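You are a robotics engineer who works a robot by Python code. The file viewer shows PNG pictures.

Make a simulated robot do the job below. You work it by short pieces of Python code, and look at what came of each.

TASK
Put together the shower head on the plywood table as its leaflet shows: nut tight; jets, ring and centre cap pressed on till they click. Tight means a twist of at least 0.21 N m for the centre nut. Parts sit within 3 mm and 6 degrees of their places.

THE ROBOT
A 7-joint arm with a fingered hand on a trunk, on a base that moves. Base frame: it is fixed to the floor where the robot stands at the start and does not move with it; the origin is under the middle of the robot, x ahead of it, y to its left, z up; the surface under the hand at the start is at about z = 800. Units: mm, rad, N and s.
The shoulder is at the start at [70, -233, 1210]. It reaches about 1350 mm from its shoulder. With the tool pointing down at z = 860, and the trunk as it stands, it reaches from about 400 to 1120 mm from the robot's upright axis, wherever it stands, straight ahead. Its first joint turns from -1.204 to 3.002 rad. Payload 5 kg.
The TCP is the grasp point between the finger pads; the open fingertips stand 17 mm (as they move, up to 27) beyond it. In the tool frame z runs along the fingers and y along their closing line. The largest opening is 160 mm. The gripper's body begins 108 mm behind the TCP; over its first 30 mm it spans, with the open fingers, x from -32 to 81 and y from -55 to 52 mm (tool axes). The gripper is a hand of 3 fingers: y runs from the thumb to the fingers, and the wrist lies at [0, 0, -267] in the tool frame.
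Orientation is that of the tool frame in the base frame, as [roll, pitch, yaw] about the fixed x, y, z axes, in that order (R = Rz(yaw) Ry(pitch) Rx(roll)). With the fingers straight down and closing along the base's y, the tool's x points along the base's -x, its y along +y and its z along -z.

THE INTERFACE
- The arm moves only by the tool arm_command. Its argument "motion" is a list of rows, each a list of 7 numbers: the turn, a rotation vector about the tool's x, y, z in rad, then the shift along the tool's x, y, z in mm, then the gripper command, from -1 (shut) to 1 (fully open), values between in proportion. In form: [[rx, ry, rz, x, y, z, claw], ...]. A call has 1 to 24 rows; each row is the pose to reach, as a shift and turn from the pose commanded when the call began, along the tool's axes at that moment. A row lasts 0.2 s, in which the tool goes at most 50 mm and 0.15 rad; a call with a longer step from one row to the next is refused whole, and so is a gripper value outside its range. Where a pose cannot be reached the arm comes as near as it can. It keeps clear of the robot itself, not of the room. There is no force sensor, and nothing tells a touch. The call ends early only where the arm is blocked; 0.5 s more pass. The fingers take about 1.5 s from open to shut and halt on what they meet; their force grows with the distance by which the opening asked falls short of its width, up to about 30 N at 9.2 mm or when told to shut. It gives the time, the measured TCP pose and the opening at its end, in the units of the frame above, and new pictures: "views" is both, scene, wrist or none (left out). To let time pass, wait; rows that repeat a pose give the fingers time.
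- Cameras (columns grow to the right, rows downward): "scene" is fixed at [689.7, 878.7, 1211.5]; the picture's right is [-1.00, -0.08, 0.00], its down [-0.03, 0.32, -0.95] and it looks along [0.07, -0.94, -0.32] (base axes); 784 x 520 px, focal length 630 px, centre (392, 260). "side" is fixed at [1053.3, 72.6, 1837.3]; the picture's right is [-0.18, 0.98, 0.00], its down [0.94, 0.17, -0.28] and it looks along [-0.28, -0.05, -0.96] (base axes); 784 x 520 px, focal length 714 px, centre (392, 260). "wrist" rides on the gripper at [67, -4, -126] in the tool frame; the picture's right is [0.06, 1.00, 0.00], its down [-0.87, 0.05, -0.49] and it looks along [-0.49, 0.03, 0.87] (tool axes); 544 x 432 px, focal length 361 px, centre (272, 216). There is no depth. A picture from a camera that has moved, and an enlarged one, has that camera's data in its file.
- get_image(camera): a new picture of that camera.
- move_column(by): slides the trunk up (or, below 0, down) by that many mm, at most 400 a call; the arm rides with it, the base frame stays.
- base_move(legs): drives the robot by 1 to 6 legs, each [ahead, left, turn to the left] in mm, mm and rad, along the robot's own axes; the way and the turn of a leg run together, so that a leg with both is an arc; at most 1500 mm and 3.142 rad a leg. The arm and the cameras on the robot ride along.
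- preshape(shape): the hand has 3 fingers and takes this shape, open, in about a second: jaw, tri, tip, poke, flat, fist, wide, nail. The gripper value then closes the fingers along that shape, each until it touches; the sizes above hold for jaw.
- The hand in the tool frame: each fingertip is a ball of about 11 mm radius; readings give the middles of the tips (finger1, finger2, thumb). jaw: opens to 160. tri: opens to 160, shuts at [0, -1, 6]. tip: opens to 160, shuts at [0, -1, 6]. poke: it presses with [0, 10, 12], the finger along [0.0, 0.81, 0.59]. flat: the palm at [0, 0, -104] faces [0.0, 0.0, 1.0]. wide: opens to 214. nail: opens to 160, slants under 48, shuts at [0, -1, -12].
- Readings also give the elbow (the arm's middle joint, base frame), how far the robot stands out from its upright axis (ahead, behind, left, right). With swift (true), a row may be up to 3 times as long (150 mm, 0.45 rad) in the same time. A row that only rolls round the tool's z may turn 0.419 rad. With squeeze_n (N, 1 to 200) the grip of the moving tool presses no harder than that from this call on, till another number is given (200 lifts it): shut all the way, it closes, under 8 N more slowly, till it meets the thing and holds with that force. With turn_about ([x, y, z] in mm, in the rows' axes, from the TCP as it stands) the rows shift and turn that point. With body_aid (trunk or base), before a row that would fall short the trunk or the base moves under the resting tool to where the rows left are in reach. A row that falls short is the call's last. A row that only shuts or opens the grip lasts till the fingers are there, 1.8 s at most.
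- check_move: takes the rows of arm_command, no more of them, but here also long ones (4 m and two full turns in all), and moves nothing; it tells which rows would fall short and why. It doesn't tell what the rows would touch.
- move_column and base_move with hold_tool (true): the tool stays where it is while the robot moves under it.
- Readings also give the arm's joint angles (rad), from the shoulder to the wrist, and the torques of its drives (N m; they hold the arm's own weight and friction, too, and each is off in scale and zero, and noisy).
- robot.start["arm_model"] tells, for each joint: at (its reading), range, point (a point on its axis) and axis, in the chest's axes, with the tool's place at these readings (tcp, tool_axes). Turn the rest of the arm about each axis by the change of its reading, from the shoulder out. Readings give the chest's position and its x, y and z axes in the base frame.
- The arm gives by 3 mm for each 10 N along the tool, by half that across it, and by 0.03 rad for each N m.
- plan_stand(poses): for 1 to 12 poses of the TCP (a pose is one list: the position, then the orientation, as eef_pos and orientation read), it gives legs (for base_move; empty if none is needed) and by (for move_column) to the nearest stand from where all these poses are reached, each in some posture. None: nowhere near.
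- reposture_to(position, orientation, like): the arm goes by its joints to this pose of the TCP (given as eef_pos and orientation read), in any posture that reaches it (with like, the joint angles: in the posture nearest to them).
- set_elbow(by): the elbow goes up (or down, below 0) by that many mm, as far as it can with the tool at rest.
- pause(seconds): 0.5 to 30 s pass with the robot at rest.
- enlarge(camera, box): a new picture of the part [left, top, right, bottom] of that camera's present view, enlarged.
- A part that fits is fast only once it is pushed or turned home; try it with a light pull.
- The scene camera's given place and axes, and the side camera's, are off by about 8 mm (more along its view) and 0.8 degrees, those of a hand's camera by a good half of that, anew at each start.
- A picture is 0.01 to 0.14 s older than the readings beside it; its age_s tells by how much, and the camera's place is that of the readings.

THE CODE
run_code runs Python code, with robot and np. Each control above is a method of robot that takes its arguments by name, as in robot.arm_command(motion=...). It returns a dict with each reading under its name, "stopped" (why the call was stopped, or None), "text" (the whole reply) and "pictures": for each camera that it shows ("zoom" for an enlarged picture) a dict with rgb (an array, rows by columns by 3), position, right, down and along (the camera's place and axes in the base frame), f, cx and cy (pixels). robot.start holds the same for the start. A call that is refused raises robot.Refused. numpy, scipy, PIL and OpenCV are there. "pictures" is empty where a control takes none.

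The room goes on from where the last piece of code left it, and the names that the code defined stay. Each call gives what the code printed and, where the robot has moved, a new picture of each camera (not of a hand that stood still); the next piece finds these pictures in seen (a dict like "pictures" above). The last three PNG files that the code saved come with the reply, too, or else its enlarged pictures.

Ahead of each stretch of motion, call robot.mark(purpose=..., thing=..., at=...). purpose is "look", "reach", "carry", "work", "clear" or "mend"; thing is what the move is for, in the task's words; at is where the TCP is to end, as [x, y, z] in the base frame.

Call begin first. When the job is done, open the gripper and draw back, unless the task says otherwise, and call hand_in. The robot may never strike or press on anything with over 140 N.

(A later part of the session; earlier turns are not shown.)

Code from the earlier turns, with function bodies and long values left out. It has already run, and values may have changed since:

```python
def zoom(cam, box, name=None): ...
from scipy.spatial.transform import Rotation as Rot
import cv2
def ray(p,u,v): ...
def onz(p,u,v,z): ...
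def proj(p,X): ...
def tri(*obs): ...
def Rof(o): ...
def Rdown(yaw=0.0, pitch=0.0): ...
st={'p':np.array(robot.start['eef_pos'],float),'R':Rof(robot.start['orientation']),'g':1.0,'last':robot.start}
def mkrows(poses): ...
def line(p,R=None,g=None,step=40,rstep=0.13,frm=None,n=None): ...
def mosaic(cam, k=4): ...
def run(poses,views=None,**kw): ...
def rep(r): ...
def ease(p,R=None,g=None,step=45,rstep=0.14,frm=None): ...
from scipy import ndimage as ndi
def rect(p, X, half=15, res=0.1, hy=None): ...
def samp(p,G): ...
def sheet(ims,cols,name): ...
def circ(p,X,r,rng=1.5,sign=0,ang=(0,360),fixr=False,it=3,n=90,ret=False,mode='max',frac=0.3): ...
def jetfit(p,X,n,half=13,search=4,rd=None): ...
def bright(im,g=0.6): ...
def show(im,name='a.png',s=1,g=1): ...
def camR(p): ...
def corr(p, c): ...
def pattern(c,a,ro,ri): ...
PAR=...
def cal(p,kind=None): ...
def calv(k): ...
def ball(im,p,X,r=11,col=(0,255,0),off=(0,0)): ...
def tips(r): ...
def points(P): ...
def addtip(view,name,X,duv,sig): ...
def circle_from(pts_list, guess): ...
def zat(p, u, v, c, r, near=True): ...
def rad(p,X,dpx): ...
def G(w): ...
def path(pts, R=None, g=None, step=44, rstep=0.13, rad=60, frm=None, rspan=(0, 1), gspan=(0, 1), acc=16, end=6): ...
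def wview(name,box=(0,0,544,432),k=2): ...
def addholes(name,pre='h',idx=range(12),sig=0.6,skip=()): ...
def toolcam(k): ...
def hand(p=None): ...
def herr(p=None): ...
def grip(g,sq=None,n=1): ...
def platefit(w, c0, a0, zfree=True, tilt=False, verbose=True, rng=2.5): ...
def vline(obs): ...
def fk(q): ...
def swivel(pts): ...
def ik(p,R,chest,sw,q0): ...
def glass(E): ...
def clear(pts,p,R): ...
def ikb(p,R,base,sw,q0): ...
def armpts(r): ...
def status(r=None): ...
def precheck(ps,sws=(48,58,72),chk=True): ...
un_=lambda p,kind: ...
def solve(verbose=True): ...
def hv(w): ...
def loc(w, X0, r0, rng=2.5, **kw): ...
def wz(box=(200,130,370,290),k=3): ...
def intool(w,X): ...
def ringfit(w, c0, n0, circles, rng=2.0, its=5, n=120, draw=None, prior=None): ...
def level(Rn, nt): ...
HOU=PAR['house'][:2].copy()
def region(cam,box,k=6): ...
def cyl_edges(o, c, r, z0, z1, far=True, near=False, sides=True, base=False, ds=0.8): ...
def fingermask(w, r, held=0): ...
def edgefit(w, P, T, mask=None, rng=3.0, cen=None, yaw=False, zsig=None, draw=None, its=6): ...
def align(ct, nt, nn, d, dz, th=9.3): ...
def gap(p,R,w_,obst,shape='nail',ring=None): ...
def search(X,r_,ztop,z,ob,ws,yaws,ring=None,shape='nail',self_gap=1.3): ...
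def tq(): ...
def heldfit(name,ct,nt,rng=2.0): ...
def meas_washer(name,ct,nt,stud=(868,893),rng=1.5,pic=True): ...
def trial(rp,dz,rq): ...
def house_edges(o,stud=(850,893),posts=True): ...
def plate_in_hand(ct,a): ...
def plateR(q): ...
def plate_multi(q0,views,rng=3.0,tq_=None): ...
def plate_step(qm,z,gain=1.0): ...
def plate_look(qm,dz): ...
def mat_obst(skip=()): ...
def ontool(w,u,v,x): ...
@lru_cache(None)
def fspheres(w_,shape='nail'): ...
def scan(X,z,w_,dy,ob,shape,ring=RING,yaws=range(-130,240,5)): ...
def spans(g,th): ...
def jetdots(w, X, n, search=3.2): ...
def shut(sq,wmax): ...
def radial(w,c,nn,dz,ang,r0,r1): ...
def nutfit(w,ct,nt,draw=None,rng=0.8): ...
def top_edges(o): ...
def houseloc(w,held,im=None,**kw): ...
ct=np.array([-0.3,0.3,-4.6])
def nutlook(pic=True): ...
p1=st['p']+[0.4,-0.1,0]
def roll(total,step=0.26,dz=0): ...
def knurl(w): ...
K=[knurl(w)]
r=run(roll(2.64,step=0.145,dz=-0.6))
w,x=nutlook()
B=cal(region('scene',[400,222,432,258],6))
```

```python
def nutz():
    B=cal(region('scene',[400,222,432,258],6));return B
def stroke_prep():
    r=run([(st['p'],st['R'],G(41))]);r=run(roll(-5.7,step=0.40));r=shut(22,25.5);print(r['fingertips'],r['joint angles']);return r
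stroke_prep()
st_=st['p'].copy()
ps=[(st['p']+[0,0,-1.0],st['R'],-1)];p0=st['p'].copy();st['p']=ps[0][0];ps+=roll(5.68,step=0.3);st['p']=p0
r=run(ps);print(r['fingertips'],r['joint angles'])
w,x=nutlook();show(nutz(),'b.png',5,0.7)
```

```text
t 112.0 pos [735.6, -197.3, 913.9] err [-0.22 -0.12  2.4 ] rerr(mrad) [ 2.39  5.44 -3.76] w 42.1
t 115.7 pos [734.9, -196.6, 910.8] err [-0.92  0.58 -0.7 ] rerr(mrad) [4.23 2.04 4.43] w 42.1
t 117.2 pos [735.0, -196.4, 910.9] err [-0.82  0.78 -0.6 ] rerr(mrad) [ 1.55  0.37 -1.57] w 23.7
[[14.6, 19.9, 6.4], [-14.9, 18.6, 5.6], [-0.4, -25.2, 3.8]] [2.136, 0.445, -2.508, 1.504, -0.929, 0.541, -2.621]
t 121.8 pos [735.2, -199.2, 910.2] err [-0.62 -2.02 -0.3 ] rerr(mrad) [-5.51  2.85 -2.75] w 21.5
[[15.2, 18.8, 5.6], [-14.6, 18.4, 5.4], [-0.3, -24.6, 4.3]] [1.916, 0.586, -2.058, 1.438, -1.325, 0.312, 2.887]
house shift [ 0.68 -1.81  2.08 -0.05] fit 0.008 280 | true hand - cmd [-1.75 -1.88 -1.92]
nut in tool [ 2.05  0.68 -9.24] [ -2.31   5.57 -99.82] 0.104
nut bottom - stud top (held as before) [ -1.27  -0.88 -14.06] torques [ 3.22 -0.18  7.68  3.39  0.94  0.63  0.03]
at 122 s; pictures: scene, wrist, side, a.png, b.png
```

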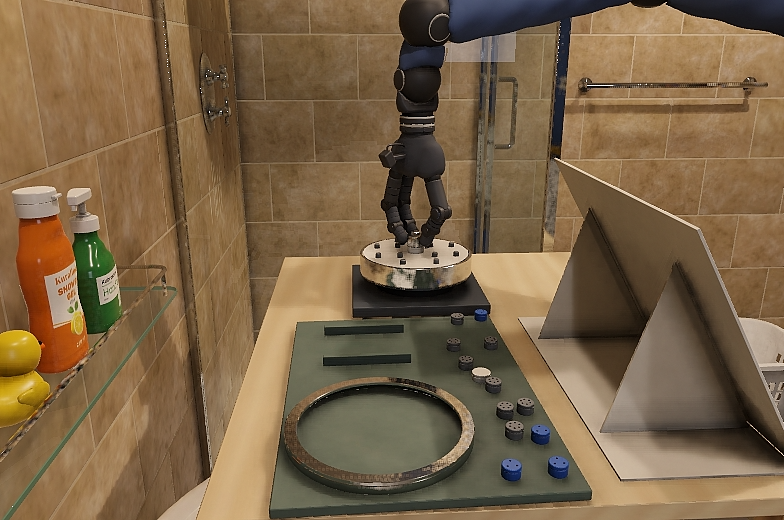

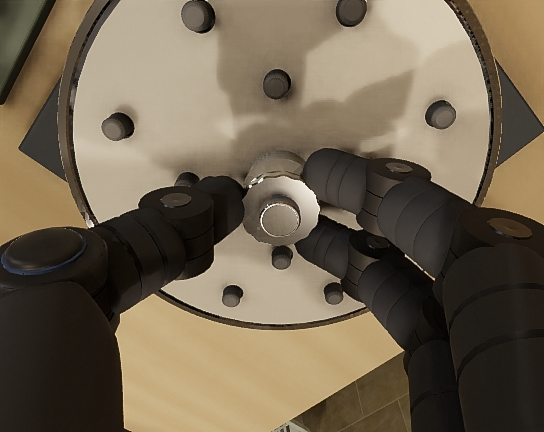

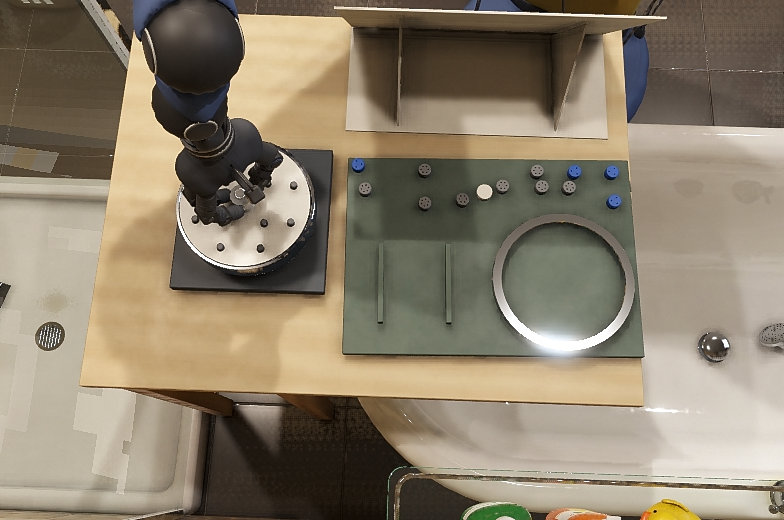

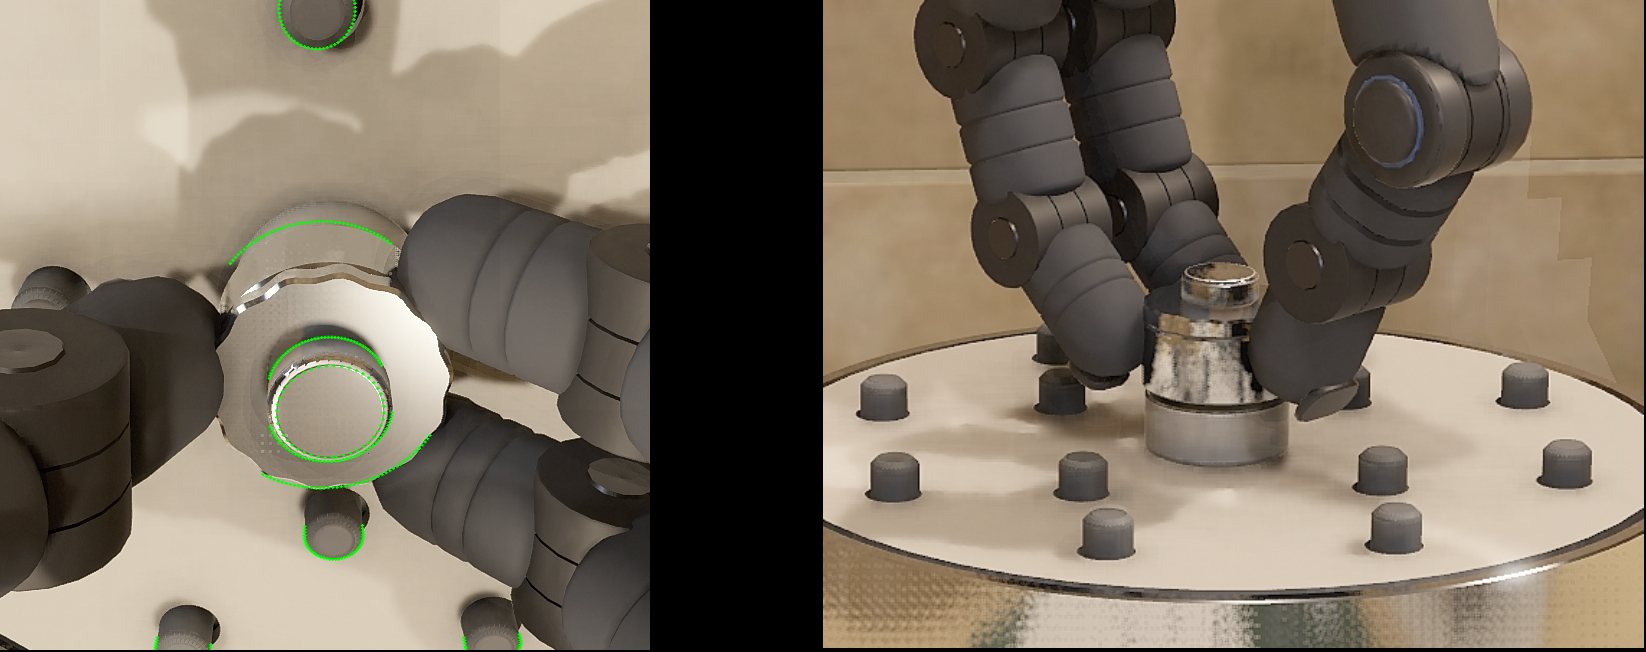

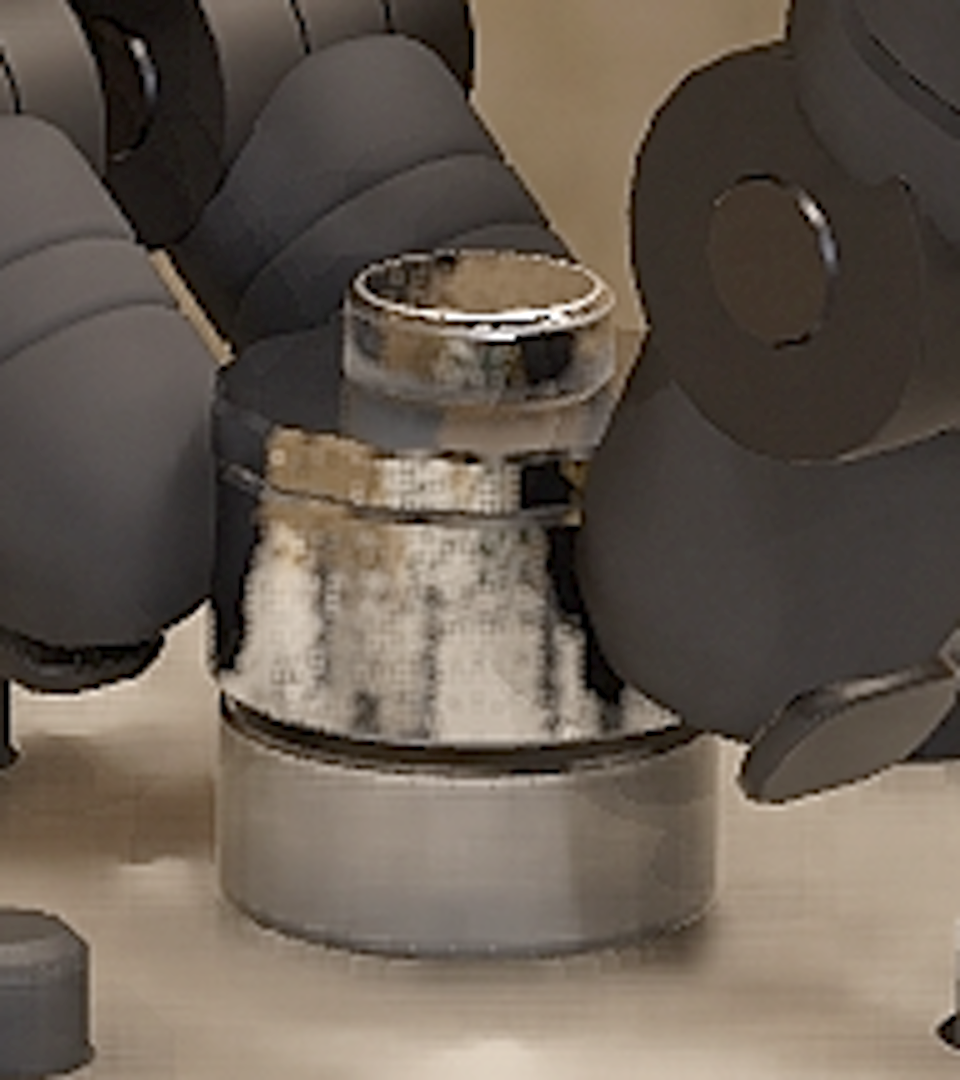

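```python
def lobes(w):
    h,R=hv(w);Lg=None;best=None
    th=np.radians(np.r_[150:235:1.0]);rr=np.arange(14.2,17.6,0.04)
    # boss centre first, then the far outline of the knurl
    c=circ(w,h+R@[0,0.3,-5.5],7.3,1.4,n=120)[0];c=w['position']+(c-w['position'])
    c=c+[0,0,-5.8]
    th=np.radians(np.r_[-50:42:1.0,150:235:1.0])
    Gp=c+(np.cos(th)[:,None,None]*R[:,0]+np.sin(th)[:,None,None]*R[:,1])*rr[None,:,None]
    return cv2.resize(bright(samp(w,Gp).astype(np.uint8),0.6).transpose(1,0,2),None,fx=6,fy=1.5)
def lag():
    w=cal(region('wrist',(70,0,470,330),3));mk=fingermask(w,st['last'],(ct+[0,0,12],21))
    x,e,n_=edgefit(w,*top_edges(w['position']),mask=mk,cen=PAR['house'][:3],yaw=True)
    h,R=hv(w);er=Rot.from_matrix(R@st['R'].T).as_rotvec()[2]*1000-x[3]*10
    print('   wrist lag %.1f mrad, torque7 %.2f, q7 %.2f'%(er,tq()[6],st['last']['joint angles'][6]),'hand-cmd',h-x[:3]-st['p'],'fit %.3f'%e)
    return w
STR=[];w=lag()
r=run([(st['p']+[0,0,1.0],st['R'],-1),(st['p']+[0,0,1.0],st['R'],G(41))]);r=run(roll(-5.7,step=0.40));r=shut(19,25.5);print(r['fingertips'])
w=lag();STR.append(w['rgb'][450:790,480:780])
r=run(roll(2.2,step=0.3));w=lag();STR.append(w['rgb'][450:790,480:780])
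sheet([bright(s,0.6) for s in STR],4,'a.png');show(nutz(),'b.png',3,0.7)
```

```text
wrist lag -2.3 mrad, torque7 0.51, q7 2.89 hand-cmd [-1.75 -1.88 -1.92] fit 0.008
t 123.1 pos [735.8, -197.6, 911.7] err [-0.02 -0.42  0.2 ] rerr(mrad) [-2.57  3.12 -0.75] w 41.5
t 126.8 pos [733.7, -197.4, 913.2] err [-2.12 -0.22  1.7 ] rerr(mrad) [ 5.2  -1.74  8.44] w 40.7
t 128.1 pos [735.1, -197.8, 912.5] err [-0.72 -0.62  1.  ] rerr(mrad) [4.19 2.13 5.43] w 21.7
[[15.2, 20.7, 6.1], [-15.1, 20.4, 6.1], [0.0, -23.0, 5.2]]
   wrist lag 5.2 mrad, torque7 0.25, q7 -2.64 hand-cmd [-2.15 -0.03 -0.37] fit 0.016
t 130.3 pos [736.3, -197.8, 912.2] err [ 0.48 -0.62  0.7 ] rerr(mrad) [ 2.76 -3.89 -3.57] w 21.2
   wrist lag 0.7 mrad, torque7 0.56, q7 -0.61 hand-cmd [ 0.94 -0.92 -0.9 ] fit 0.008
at 130 s; pictures: scene, wrist, side, a.png, b.png
```

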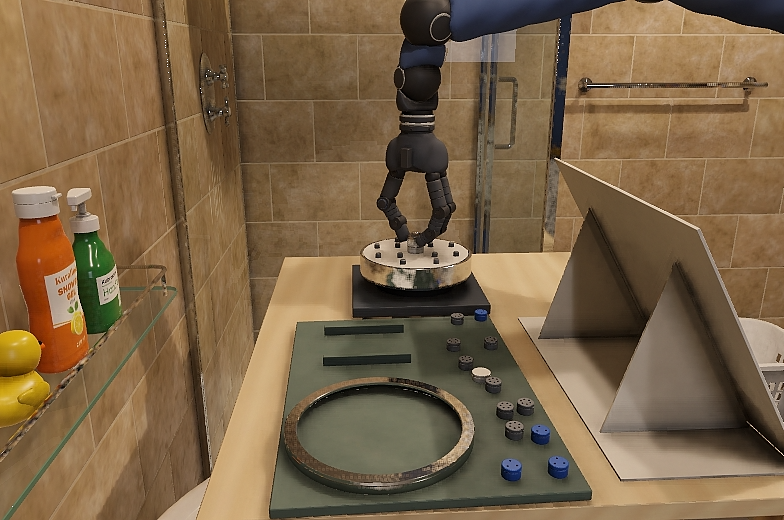

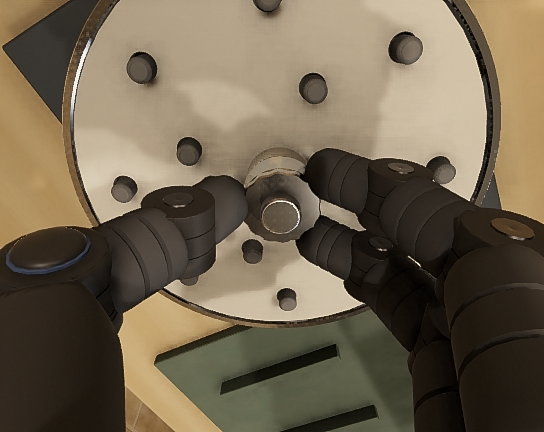

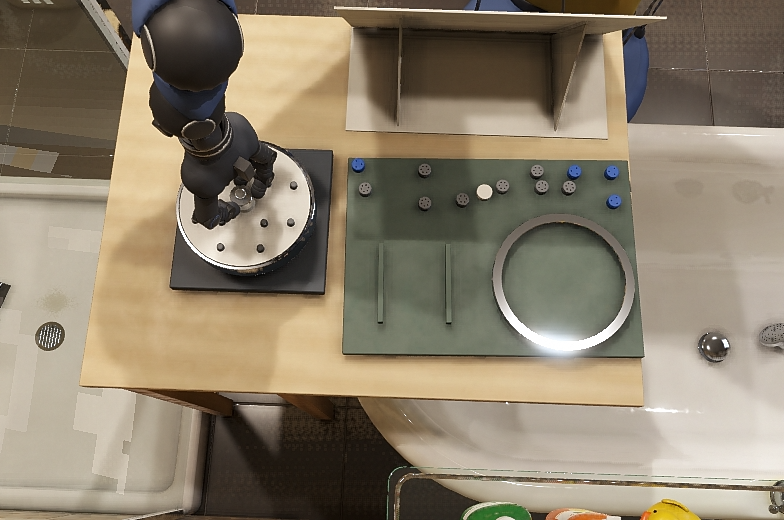

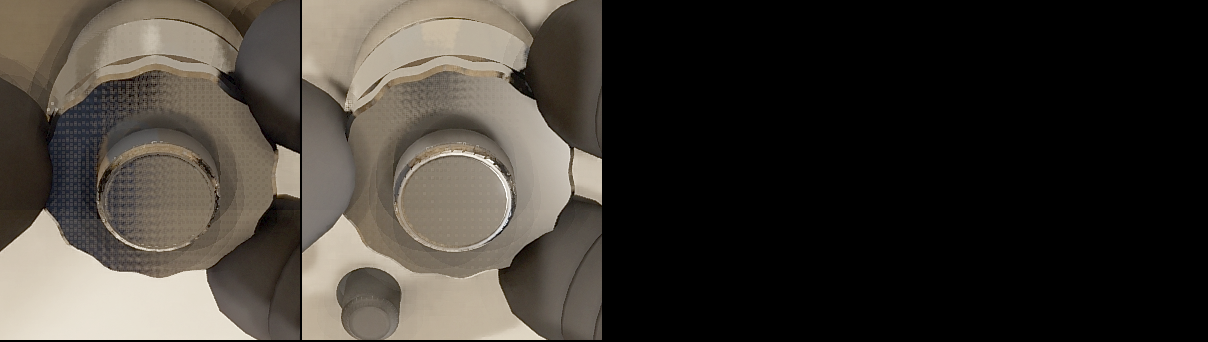

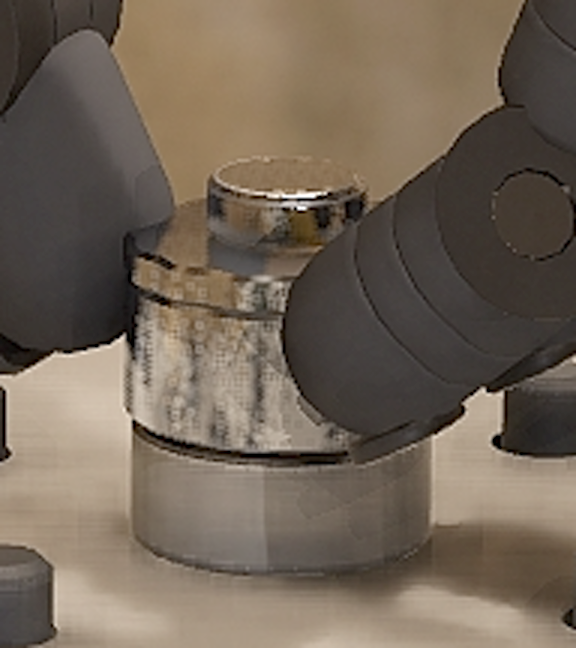

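```python
def lag():
    w=cal(region('wrist',(70,0,470,330),3));mk=fingermask(w,st['last'],(ct+[0,0,12],21))
    x,e,n_=edgefit(w,*top_edges(w['position']),mask=mk,cen=PAR['house'][:3],yaw=True)
    h,R=hv(w);er=Rot.from_matrix(R@st['R'].T).as_rotvec()[2]*1000-x[3]*10
    print('   wrist lag %.1f mrad, torque7 %.2f, q7 %.2f'%(er,tq()[6],st['last']['joint angles'][6]),'hand-cmd',h-x[:3]-st['p'],'fit %.3f'%e,'house yaw',x[3].round(2))
    return w,er
NZ=[]
for k in range(4):
    r=run(roll(0.8,step=0.3));w,er=lag();STR.append(w['rgb'][450:790,480:780]);NZ.append(cv2.resize(bright(nutz()['rgb'],0.7),None,fx=2,fy=2))
    if er>6 or tq()[6]>0.78 or r['stopped']: break
sheet([bright(s,0.6) for s in STR],6,'a.png');sheet(NZ,4,'b.png')
```

```text
t 131.5 pos [736.4, -198.9, 911.1] err [ 0.58 -1.72 -0.4 ] rerr(mrad) [-1.63 -2.84 -5.57] w 21.2
   wrist lag -1.6 mrad, torque7 0.29, q7 0.20 hand-cmd [ 0.89 -2.29 -1.  ] fit 0.008 house yaw -0.25
t 132.6 pos [736.1, -199.8, 911.7] err [ 0.28 -2.62  0.2 ] rerr(mrad) [-4.09 -0.42 -0.76] w 21.2
   wrist lag 1.0 mrad, torque7 0.50, q7 0.99 hand-cmd [-0.17 -3.3  -1.2 ] fit 0.008 house yaw -0.23
t 133.8 pos [734.8, -198.9, 912.4] err [-1.02 -1.72  0.9 ] rerr(mrad) [-2.21  3.   -4.75] w 21.2
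   wrist lag -3.3 mrad, torque7 0.68, q7 1.80 hand-cmd [-1.64 -3.07 -1.18] fit 0.024 house yaw -0.16
t 135.1 pos [734.7, -198.2, 912.3] err [-1.12 -1.02  0.8 ] rerr(mrad) [-2.96  3.13 -0.76] w 20.9
   wrist lag 0.4 mrad, torque7 0.55, q7 2.58 hand-cmd [-2.49 -1.77 -1.08] fit 0.008 house yaw -0.25
at 135 s; pictures: scene, wrist, side, a.png, b.png
```

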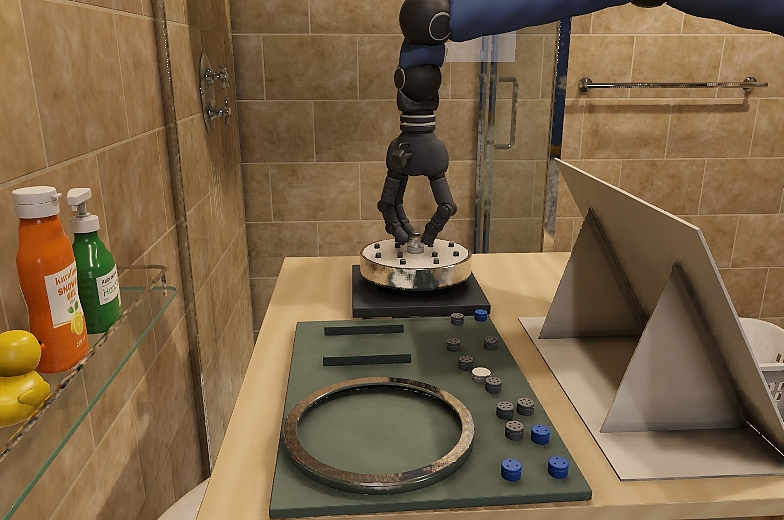

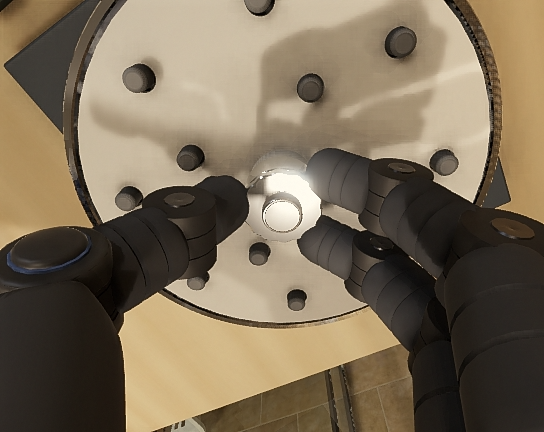

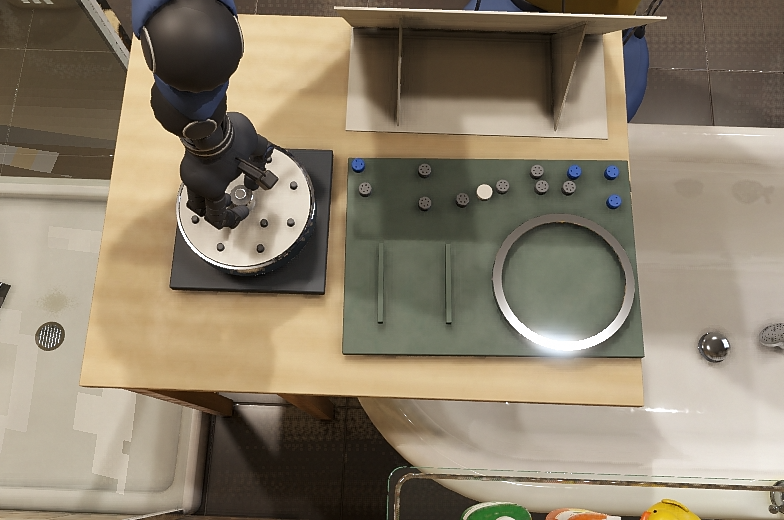

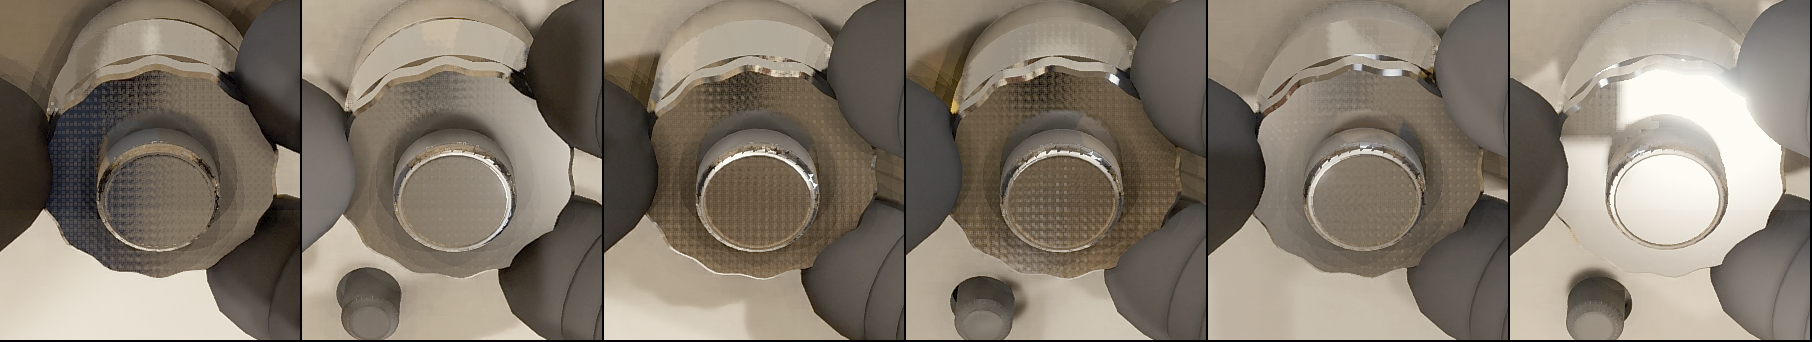

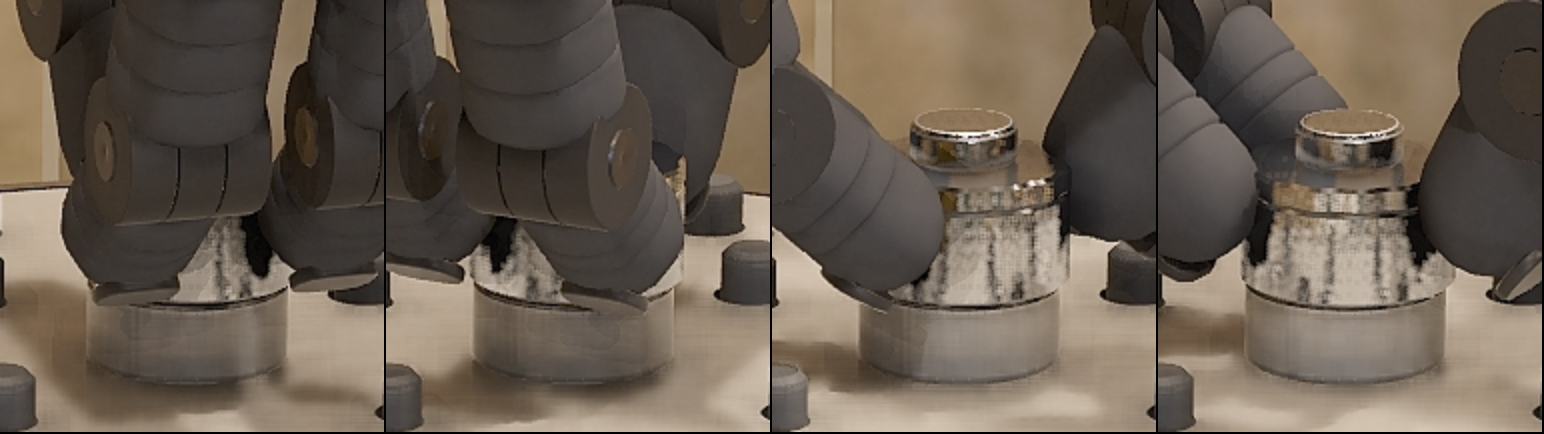

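```python
r=run([(st['p'],st['R'],G(41))]);r=run(roll(-3.4,step=0.40));r=shut(19,25.5);print(r['fingertips'])
STR=[];NZ=[];w,er=lag();STR.append(w['rgb'][450:790,480:780]);NZ.append(cv2.resize(bright(nutz()['rgb'],0.7),None,fx=2,fy=2))
for k in range(3):
    r=run(roll(0.6,step=0.3));w,er=lag();STR.append(w['rgb'][450:790,480:780]);NZ.append(cv2.resize(bright(nutz()['rgb'],0.7),None,fx=2,fy=2))
    if er>6 or tq()[6]>0.78 or r['stopped']: break
sheet([bright(s,0.6) for s in STR],4,'a.png');sheet(NZ,4,'b.png')
```

```text
t 136.2 pos [735.2, -198.2, 912.7] err [-0.62 -1.02  1.2 ] rerr(mrad) [-0.66  0.96  4.25] w 39.5
t 138.7 pos [735.3, -199.8, 912.5] err [-0.52 -2.62  1.  ] rerr(mrad) [ 1.69 -1.92  2.43] w 39.5
t 140.0 pos [734.9, -199.4, 912.6] err [-0.92 -2.22  1.1 ] rerr(mrad) [ 2.07  0.23 -1.57] w 23.0
[[15.0, 19.2, 7.2], [-15.1, 18.8, 7.1], [-0.3, -27.2, 5.0]]
   wrist lag -0.0 mrad, torque7 0.67, q7 -0.64 hand-cmd [-1.41 -0.55 -0.64] fit 0.008 house yaw -0.09
t 141.2 pos [735.0, -197.2, 912.7] err [-0.82 -0.02  1.2 ] rerr(mrad) [ 3.27 -2.38  1.43] w 21.4
   wrist lag 4.5 mrad, torque7 0.58, q7 -0.17 hand-cmd [-0.55 -0.2  -0.81] fit 0.006 house yaw -0.15
t 142.3 pos [735.5, -197.4, 912.6] err [-0.32 -0.22  1.1 ] rerr(mrad) [ 1.35 -3.81 -0.57] w 21.5
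   wrist lag 0.5 mrad, torque7 0.52, q7 0.41 hand-cmd [ 0.03 -0.91 -0.96] fit 0.025 house yaw -0.01
t 143.4 pos [736.9, -197.3, 910.8] err [ 1.08 -0.12 -0.7 ] rerr(mrad) [ 6.19 -4.83  1.26] w 21.3
   wrist lag 3.2 mrad, torque7 0.49, q7 1.00 hand-cmd [ 0.17 -1.63 -1.25] fit 0.018 house yaw -0.15
at 143 s; pictures: scene, wrist, side, a.png, b.png
```

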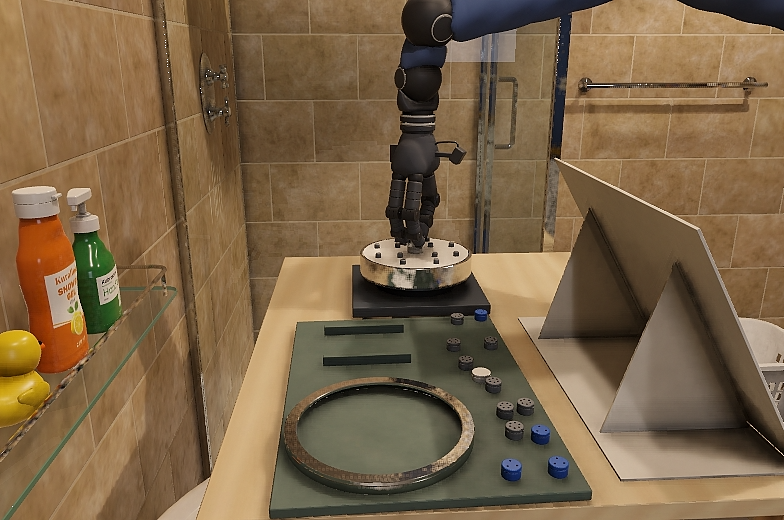

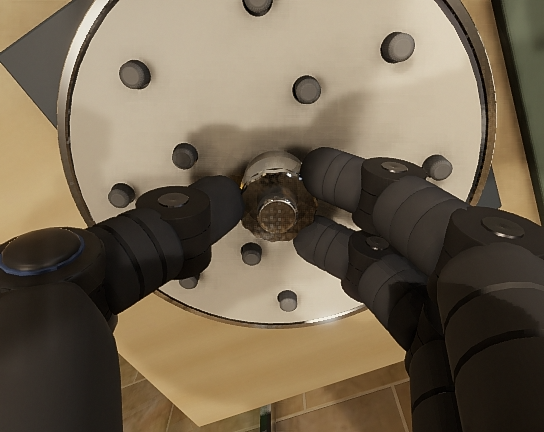

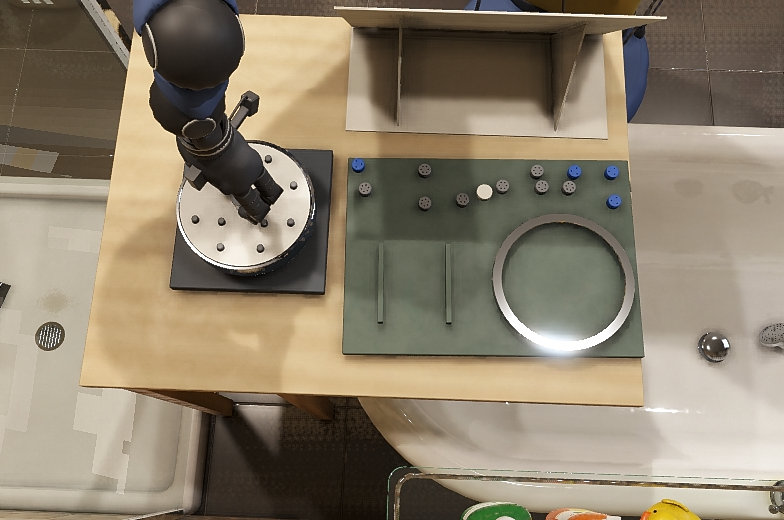

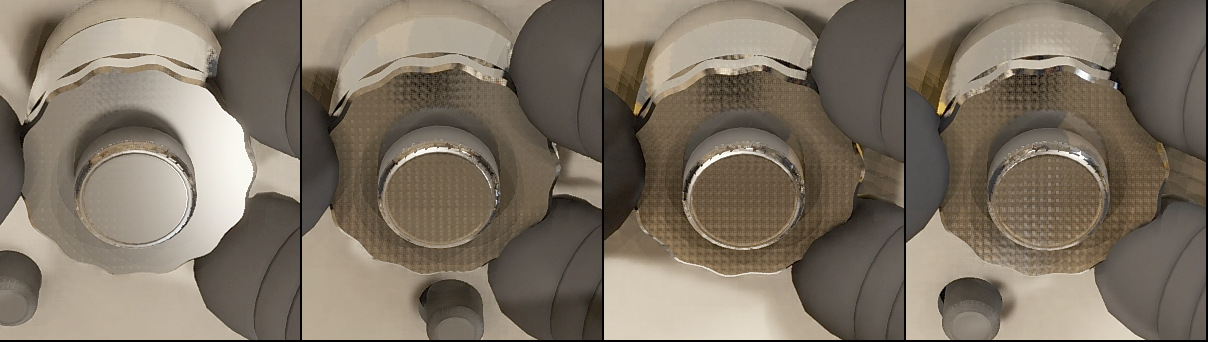

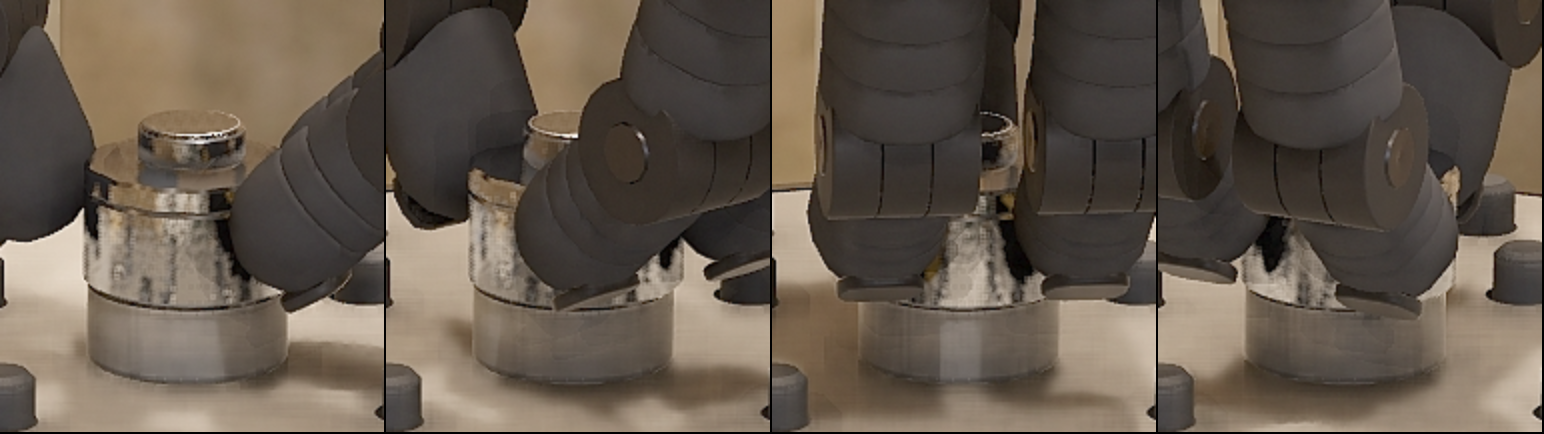

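```python
def phase(w,x,zt=908.3):
    h,R=hv(w);a=R[:,0]*[1,1,0];a/=np.linalg.norm(a);a0=np.arctan2(a[1],a[0])
    th=a0+np.radians(np.r_[-42:42:0.7,145:215:0.7]);c=np.r_[HOU,zt]+x[:3];best=[]
    rr=np.arange(14.0,17.4,0.04)
    Gp=c+np.stack([np.cos(th)[:,None]*rr,np.sin(th)[:,None]*rr,0*th[:,None]*rr],-1)
    s=np.linalg.norm(ndi.gaussian_filter1d(np.log(samp(w,Gp)+15),2,axis=1,order=1,mode='nearest'),axis=-1);s=np.minimum(s,np.percentile(s,95))
    n1=120;ph=np.arange(0,360/14,0.25);sc=np.zeros(len(ph))
    for sl in (slice(0,n1),slice(n1,None)):
        T=th[sl];S_=s[sl];m=np.zeros(len(ph))
        for r0 in np.arange(14.7,16.7,0.06):
            for tl in (-0.5,-0.25,0,0.25,0.5):
                r_=r0+tl*np.sin(T-T.mean())+0.33*np.cos(14*(T[None,:]-np.radians(ph)[:,None]))
                m=np.maximum(m,S_[np.arange(len(T))[None,:],np.clip(((r_-14)/0.04).round().astype(int),0,len(rr)-1)].mean(1))
        sc+=m
    p_=ph[sc.argmax()];return p_,(p_-np.degrees(a0))%(360/14)
def lag():
    w=cal(region('wrist',(70,0,470,330),3));mk=fingermask(w,st['last'],(ct+[0,0,12],21))
    x,e,n_=edgefit(w,*top_edges(w['position']),mask=mk,cen=PAR['house'][:3],yaw=True)
    h,R=hv(w);er=Rot.from_matrix(R@st['R'].T).as_rotvec()[2]*1000-x[3]*10
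    print('   wrist lag %.1f mrad, torque7 %.2f, q7 %.2f'%(er,tq()[6],st['last']['joint angles'][6]),'house yaw',x[3].round(2),'knurl phase world %.1f, in hand %.1f'%phase(w,x))
    return w,er
STR=[];NZ=[];w,er=lag();STR.append(w['rgb'][450:790,480:780])
for k in range(3):
    r=run(roll(0.6,step=0.3));w,er=lag();STR.append(w['rgb'][450:790,480:780]);NZ.append(cv2.resize(bright(nutz()['rgb'],0.7),None,fx=2,fy=2))
    if er>7 or tq()[6]>0.78 or r['stopped']: break
sheet([bright(s,0.6) for s in STR],4,'a.png');sheet(NZ,4,'b.png')
```

```text
wrist lag 3.2 mrad, torque7 0.49, q7 1.00 house yaw -0.15 knurl phase world 23.2, in hand 20.7
t 144.4 pos [736.9, -197.4, 910.8] err [ 1.08 -0.22 -0.7 ] rerr(mrad) [-1.44 -5.18  5.26] w 21.4
   wrist lag 7.4 mrad, torque7 0.45, q7 1.59 house yaw -0.23 knurl phase world 15.2, in hand 21.2
at 144 s; pictures: scene, wrist, side, a.png, b.png
```

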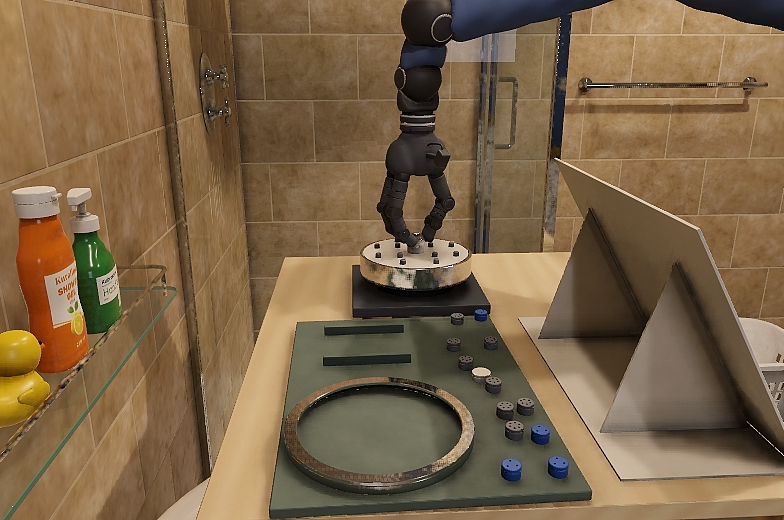

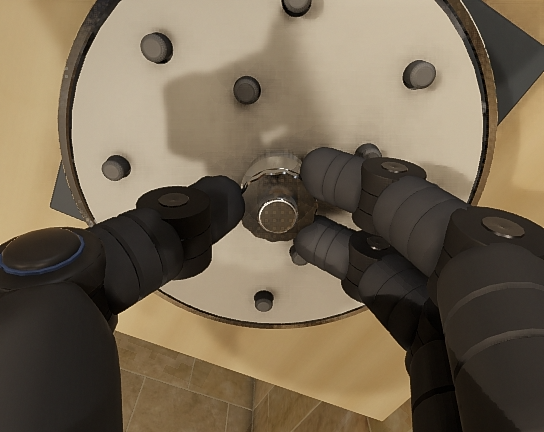

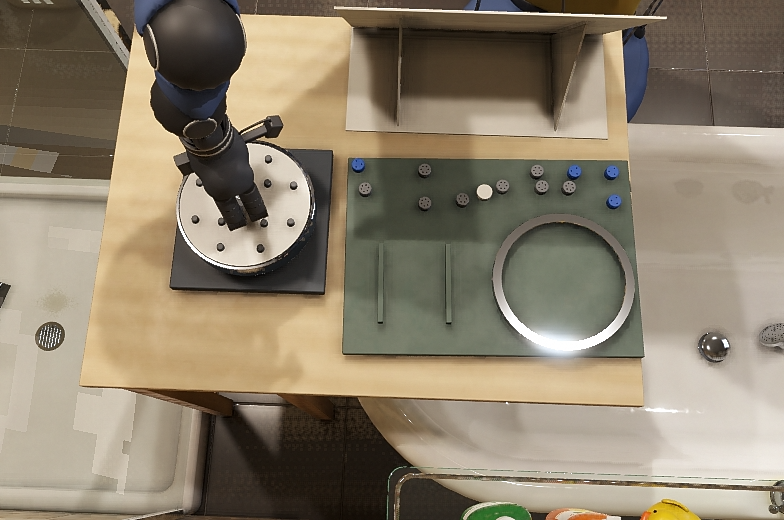

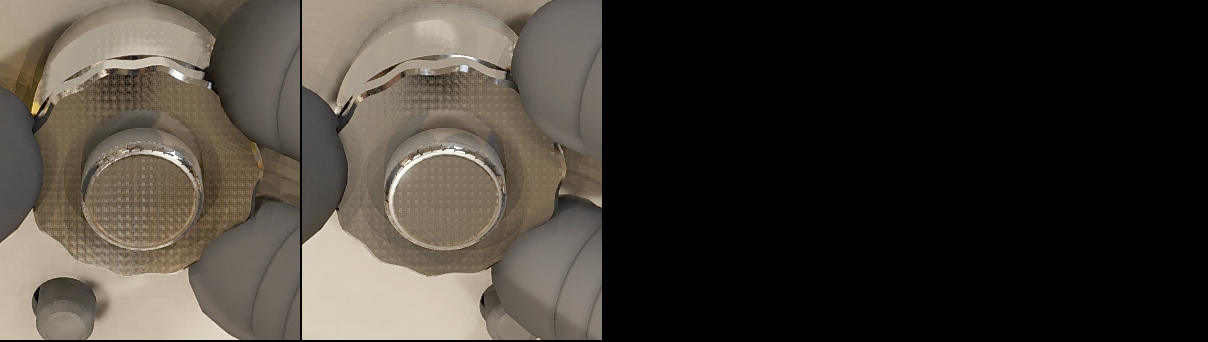

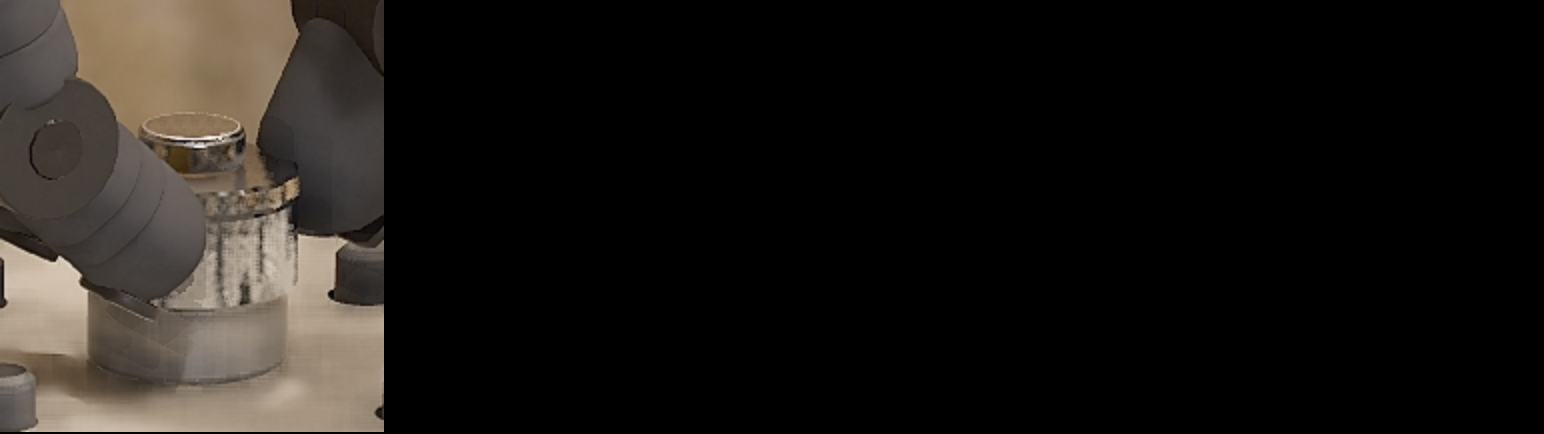

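```python
for k in range(2):
    r=run(roll(0.3,step=0.15));w,er=lag();STR.append(w['rgb'][450:790,480:780]);NZ.append(cv2.resize(bright(nutz()['rgb'],0.7),None,fx=2,fy=2))
    if er>16 or tq()[6]>0.9 or r['stopped']: break
sheet([bright(s,0.6) for s in STR],4,'a.png');sheet(NZ,4,'b.png')
```

```text
t 145.3 pos [735.3, -198.1, 912.7] err [-0.52 -0.92  1.2 ] rerr(mrad) [ 1.22 -4.43  7.25] w 21.4
   wrist lag 7.7 mrad, torque7 0.55, q7 1.90 house yaw -0.23 knurl phase world 2.0, in hand 25.1
t 146.3 pos [736.8, -196.0, 911.6] err [0.98 1.18 0.1 ] rerr(mrad) [ 2.92 -2.68 10.24] w 20.6
   wrist lag 12.1 mrad, torque7 0.63, q7 2.18 house yaw -0.11 knurl phase world 19.2, in hand 7.8
at 146 s; pictures: scene, wrist, side, a.png, b.png
```

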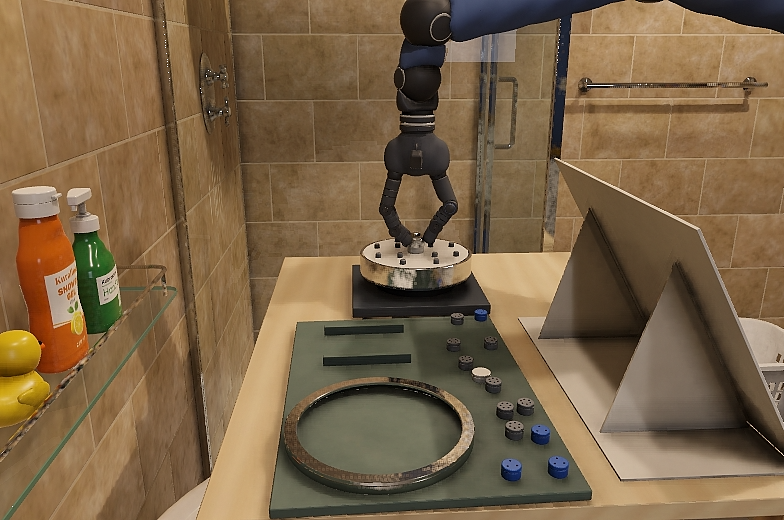

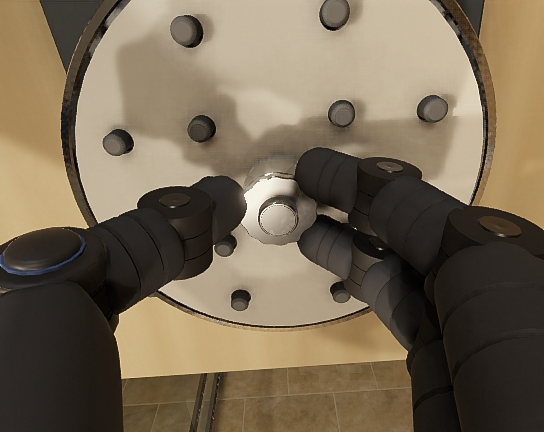

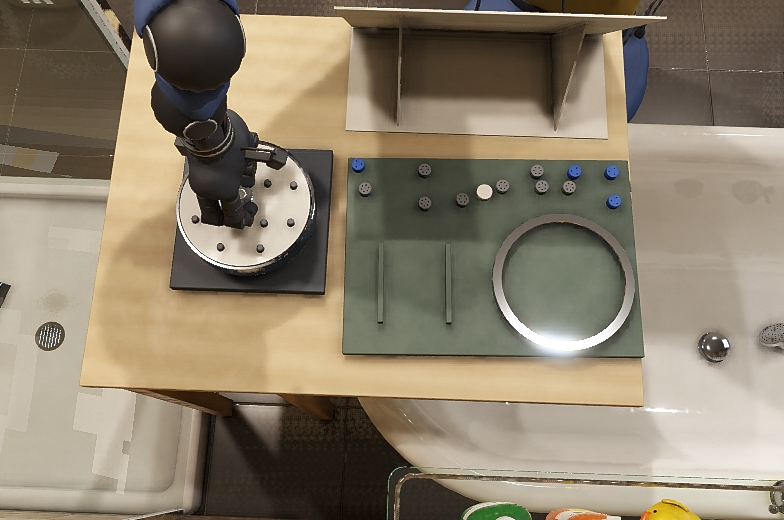

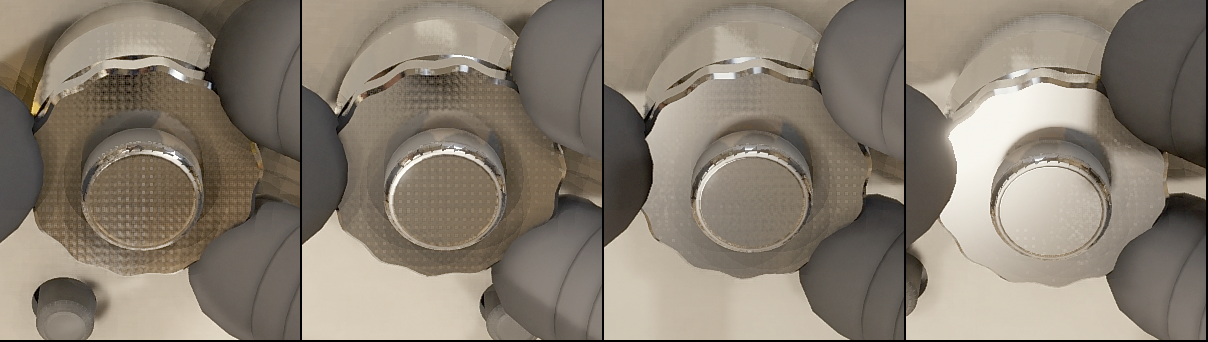

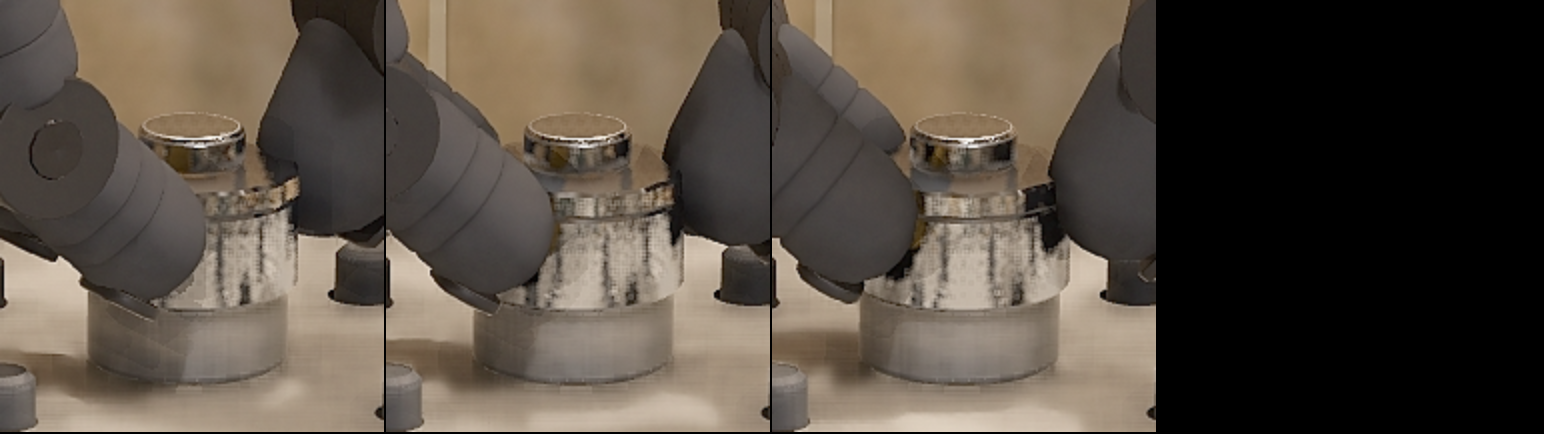

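```python
r=run([(st['p'],st['R'],-1)]+roll(0.3,step=0.15),squeeze_n=28);w,er=lag();print(r['fingertips']);STR.append(w['rgb'][450:790,480:780])
sheet([bright(s,0.6) for s in STR],5,'a.png')
```

```text
t 147.6 pos [737.0, -196.2, 911.3] err [ 1.18  0.98 -0.2 ] rerr(mrad) [2.41 0.86 9.25] w 20.9
   wrist lag 10.0 mrad, torque7 0.52, q7 2.49 house yaw -0.22 knurl phase world 13.5, in hand 19.4
[[15.0, 14.3, 6.5], [-15.4, 19.9, 6.2], [-0.1, -23.7, 4.3]]
at 148 s; pictures: scene, wrist, side, a.png
```

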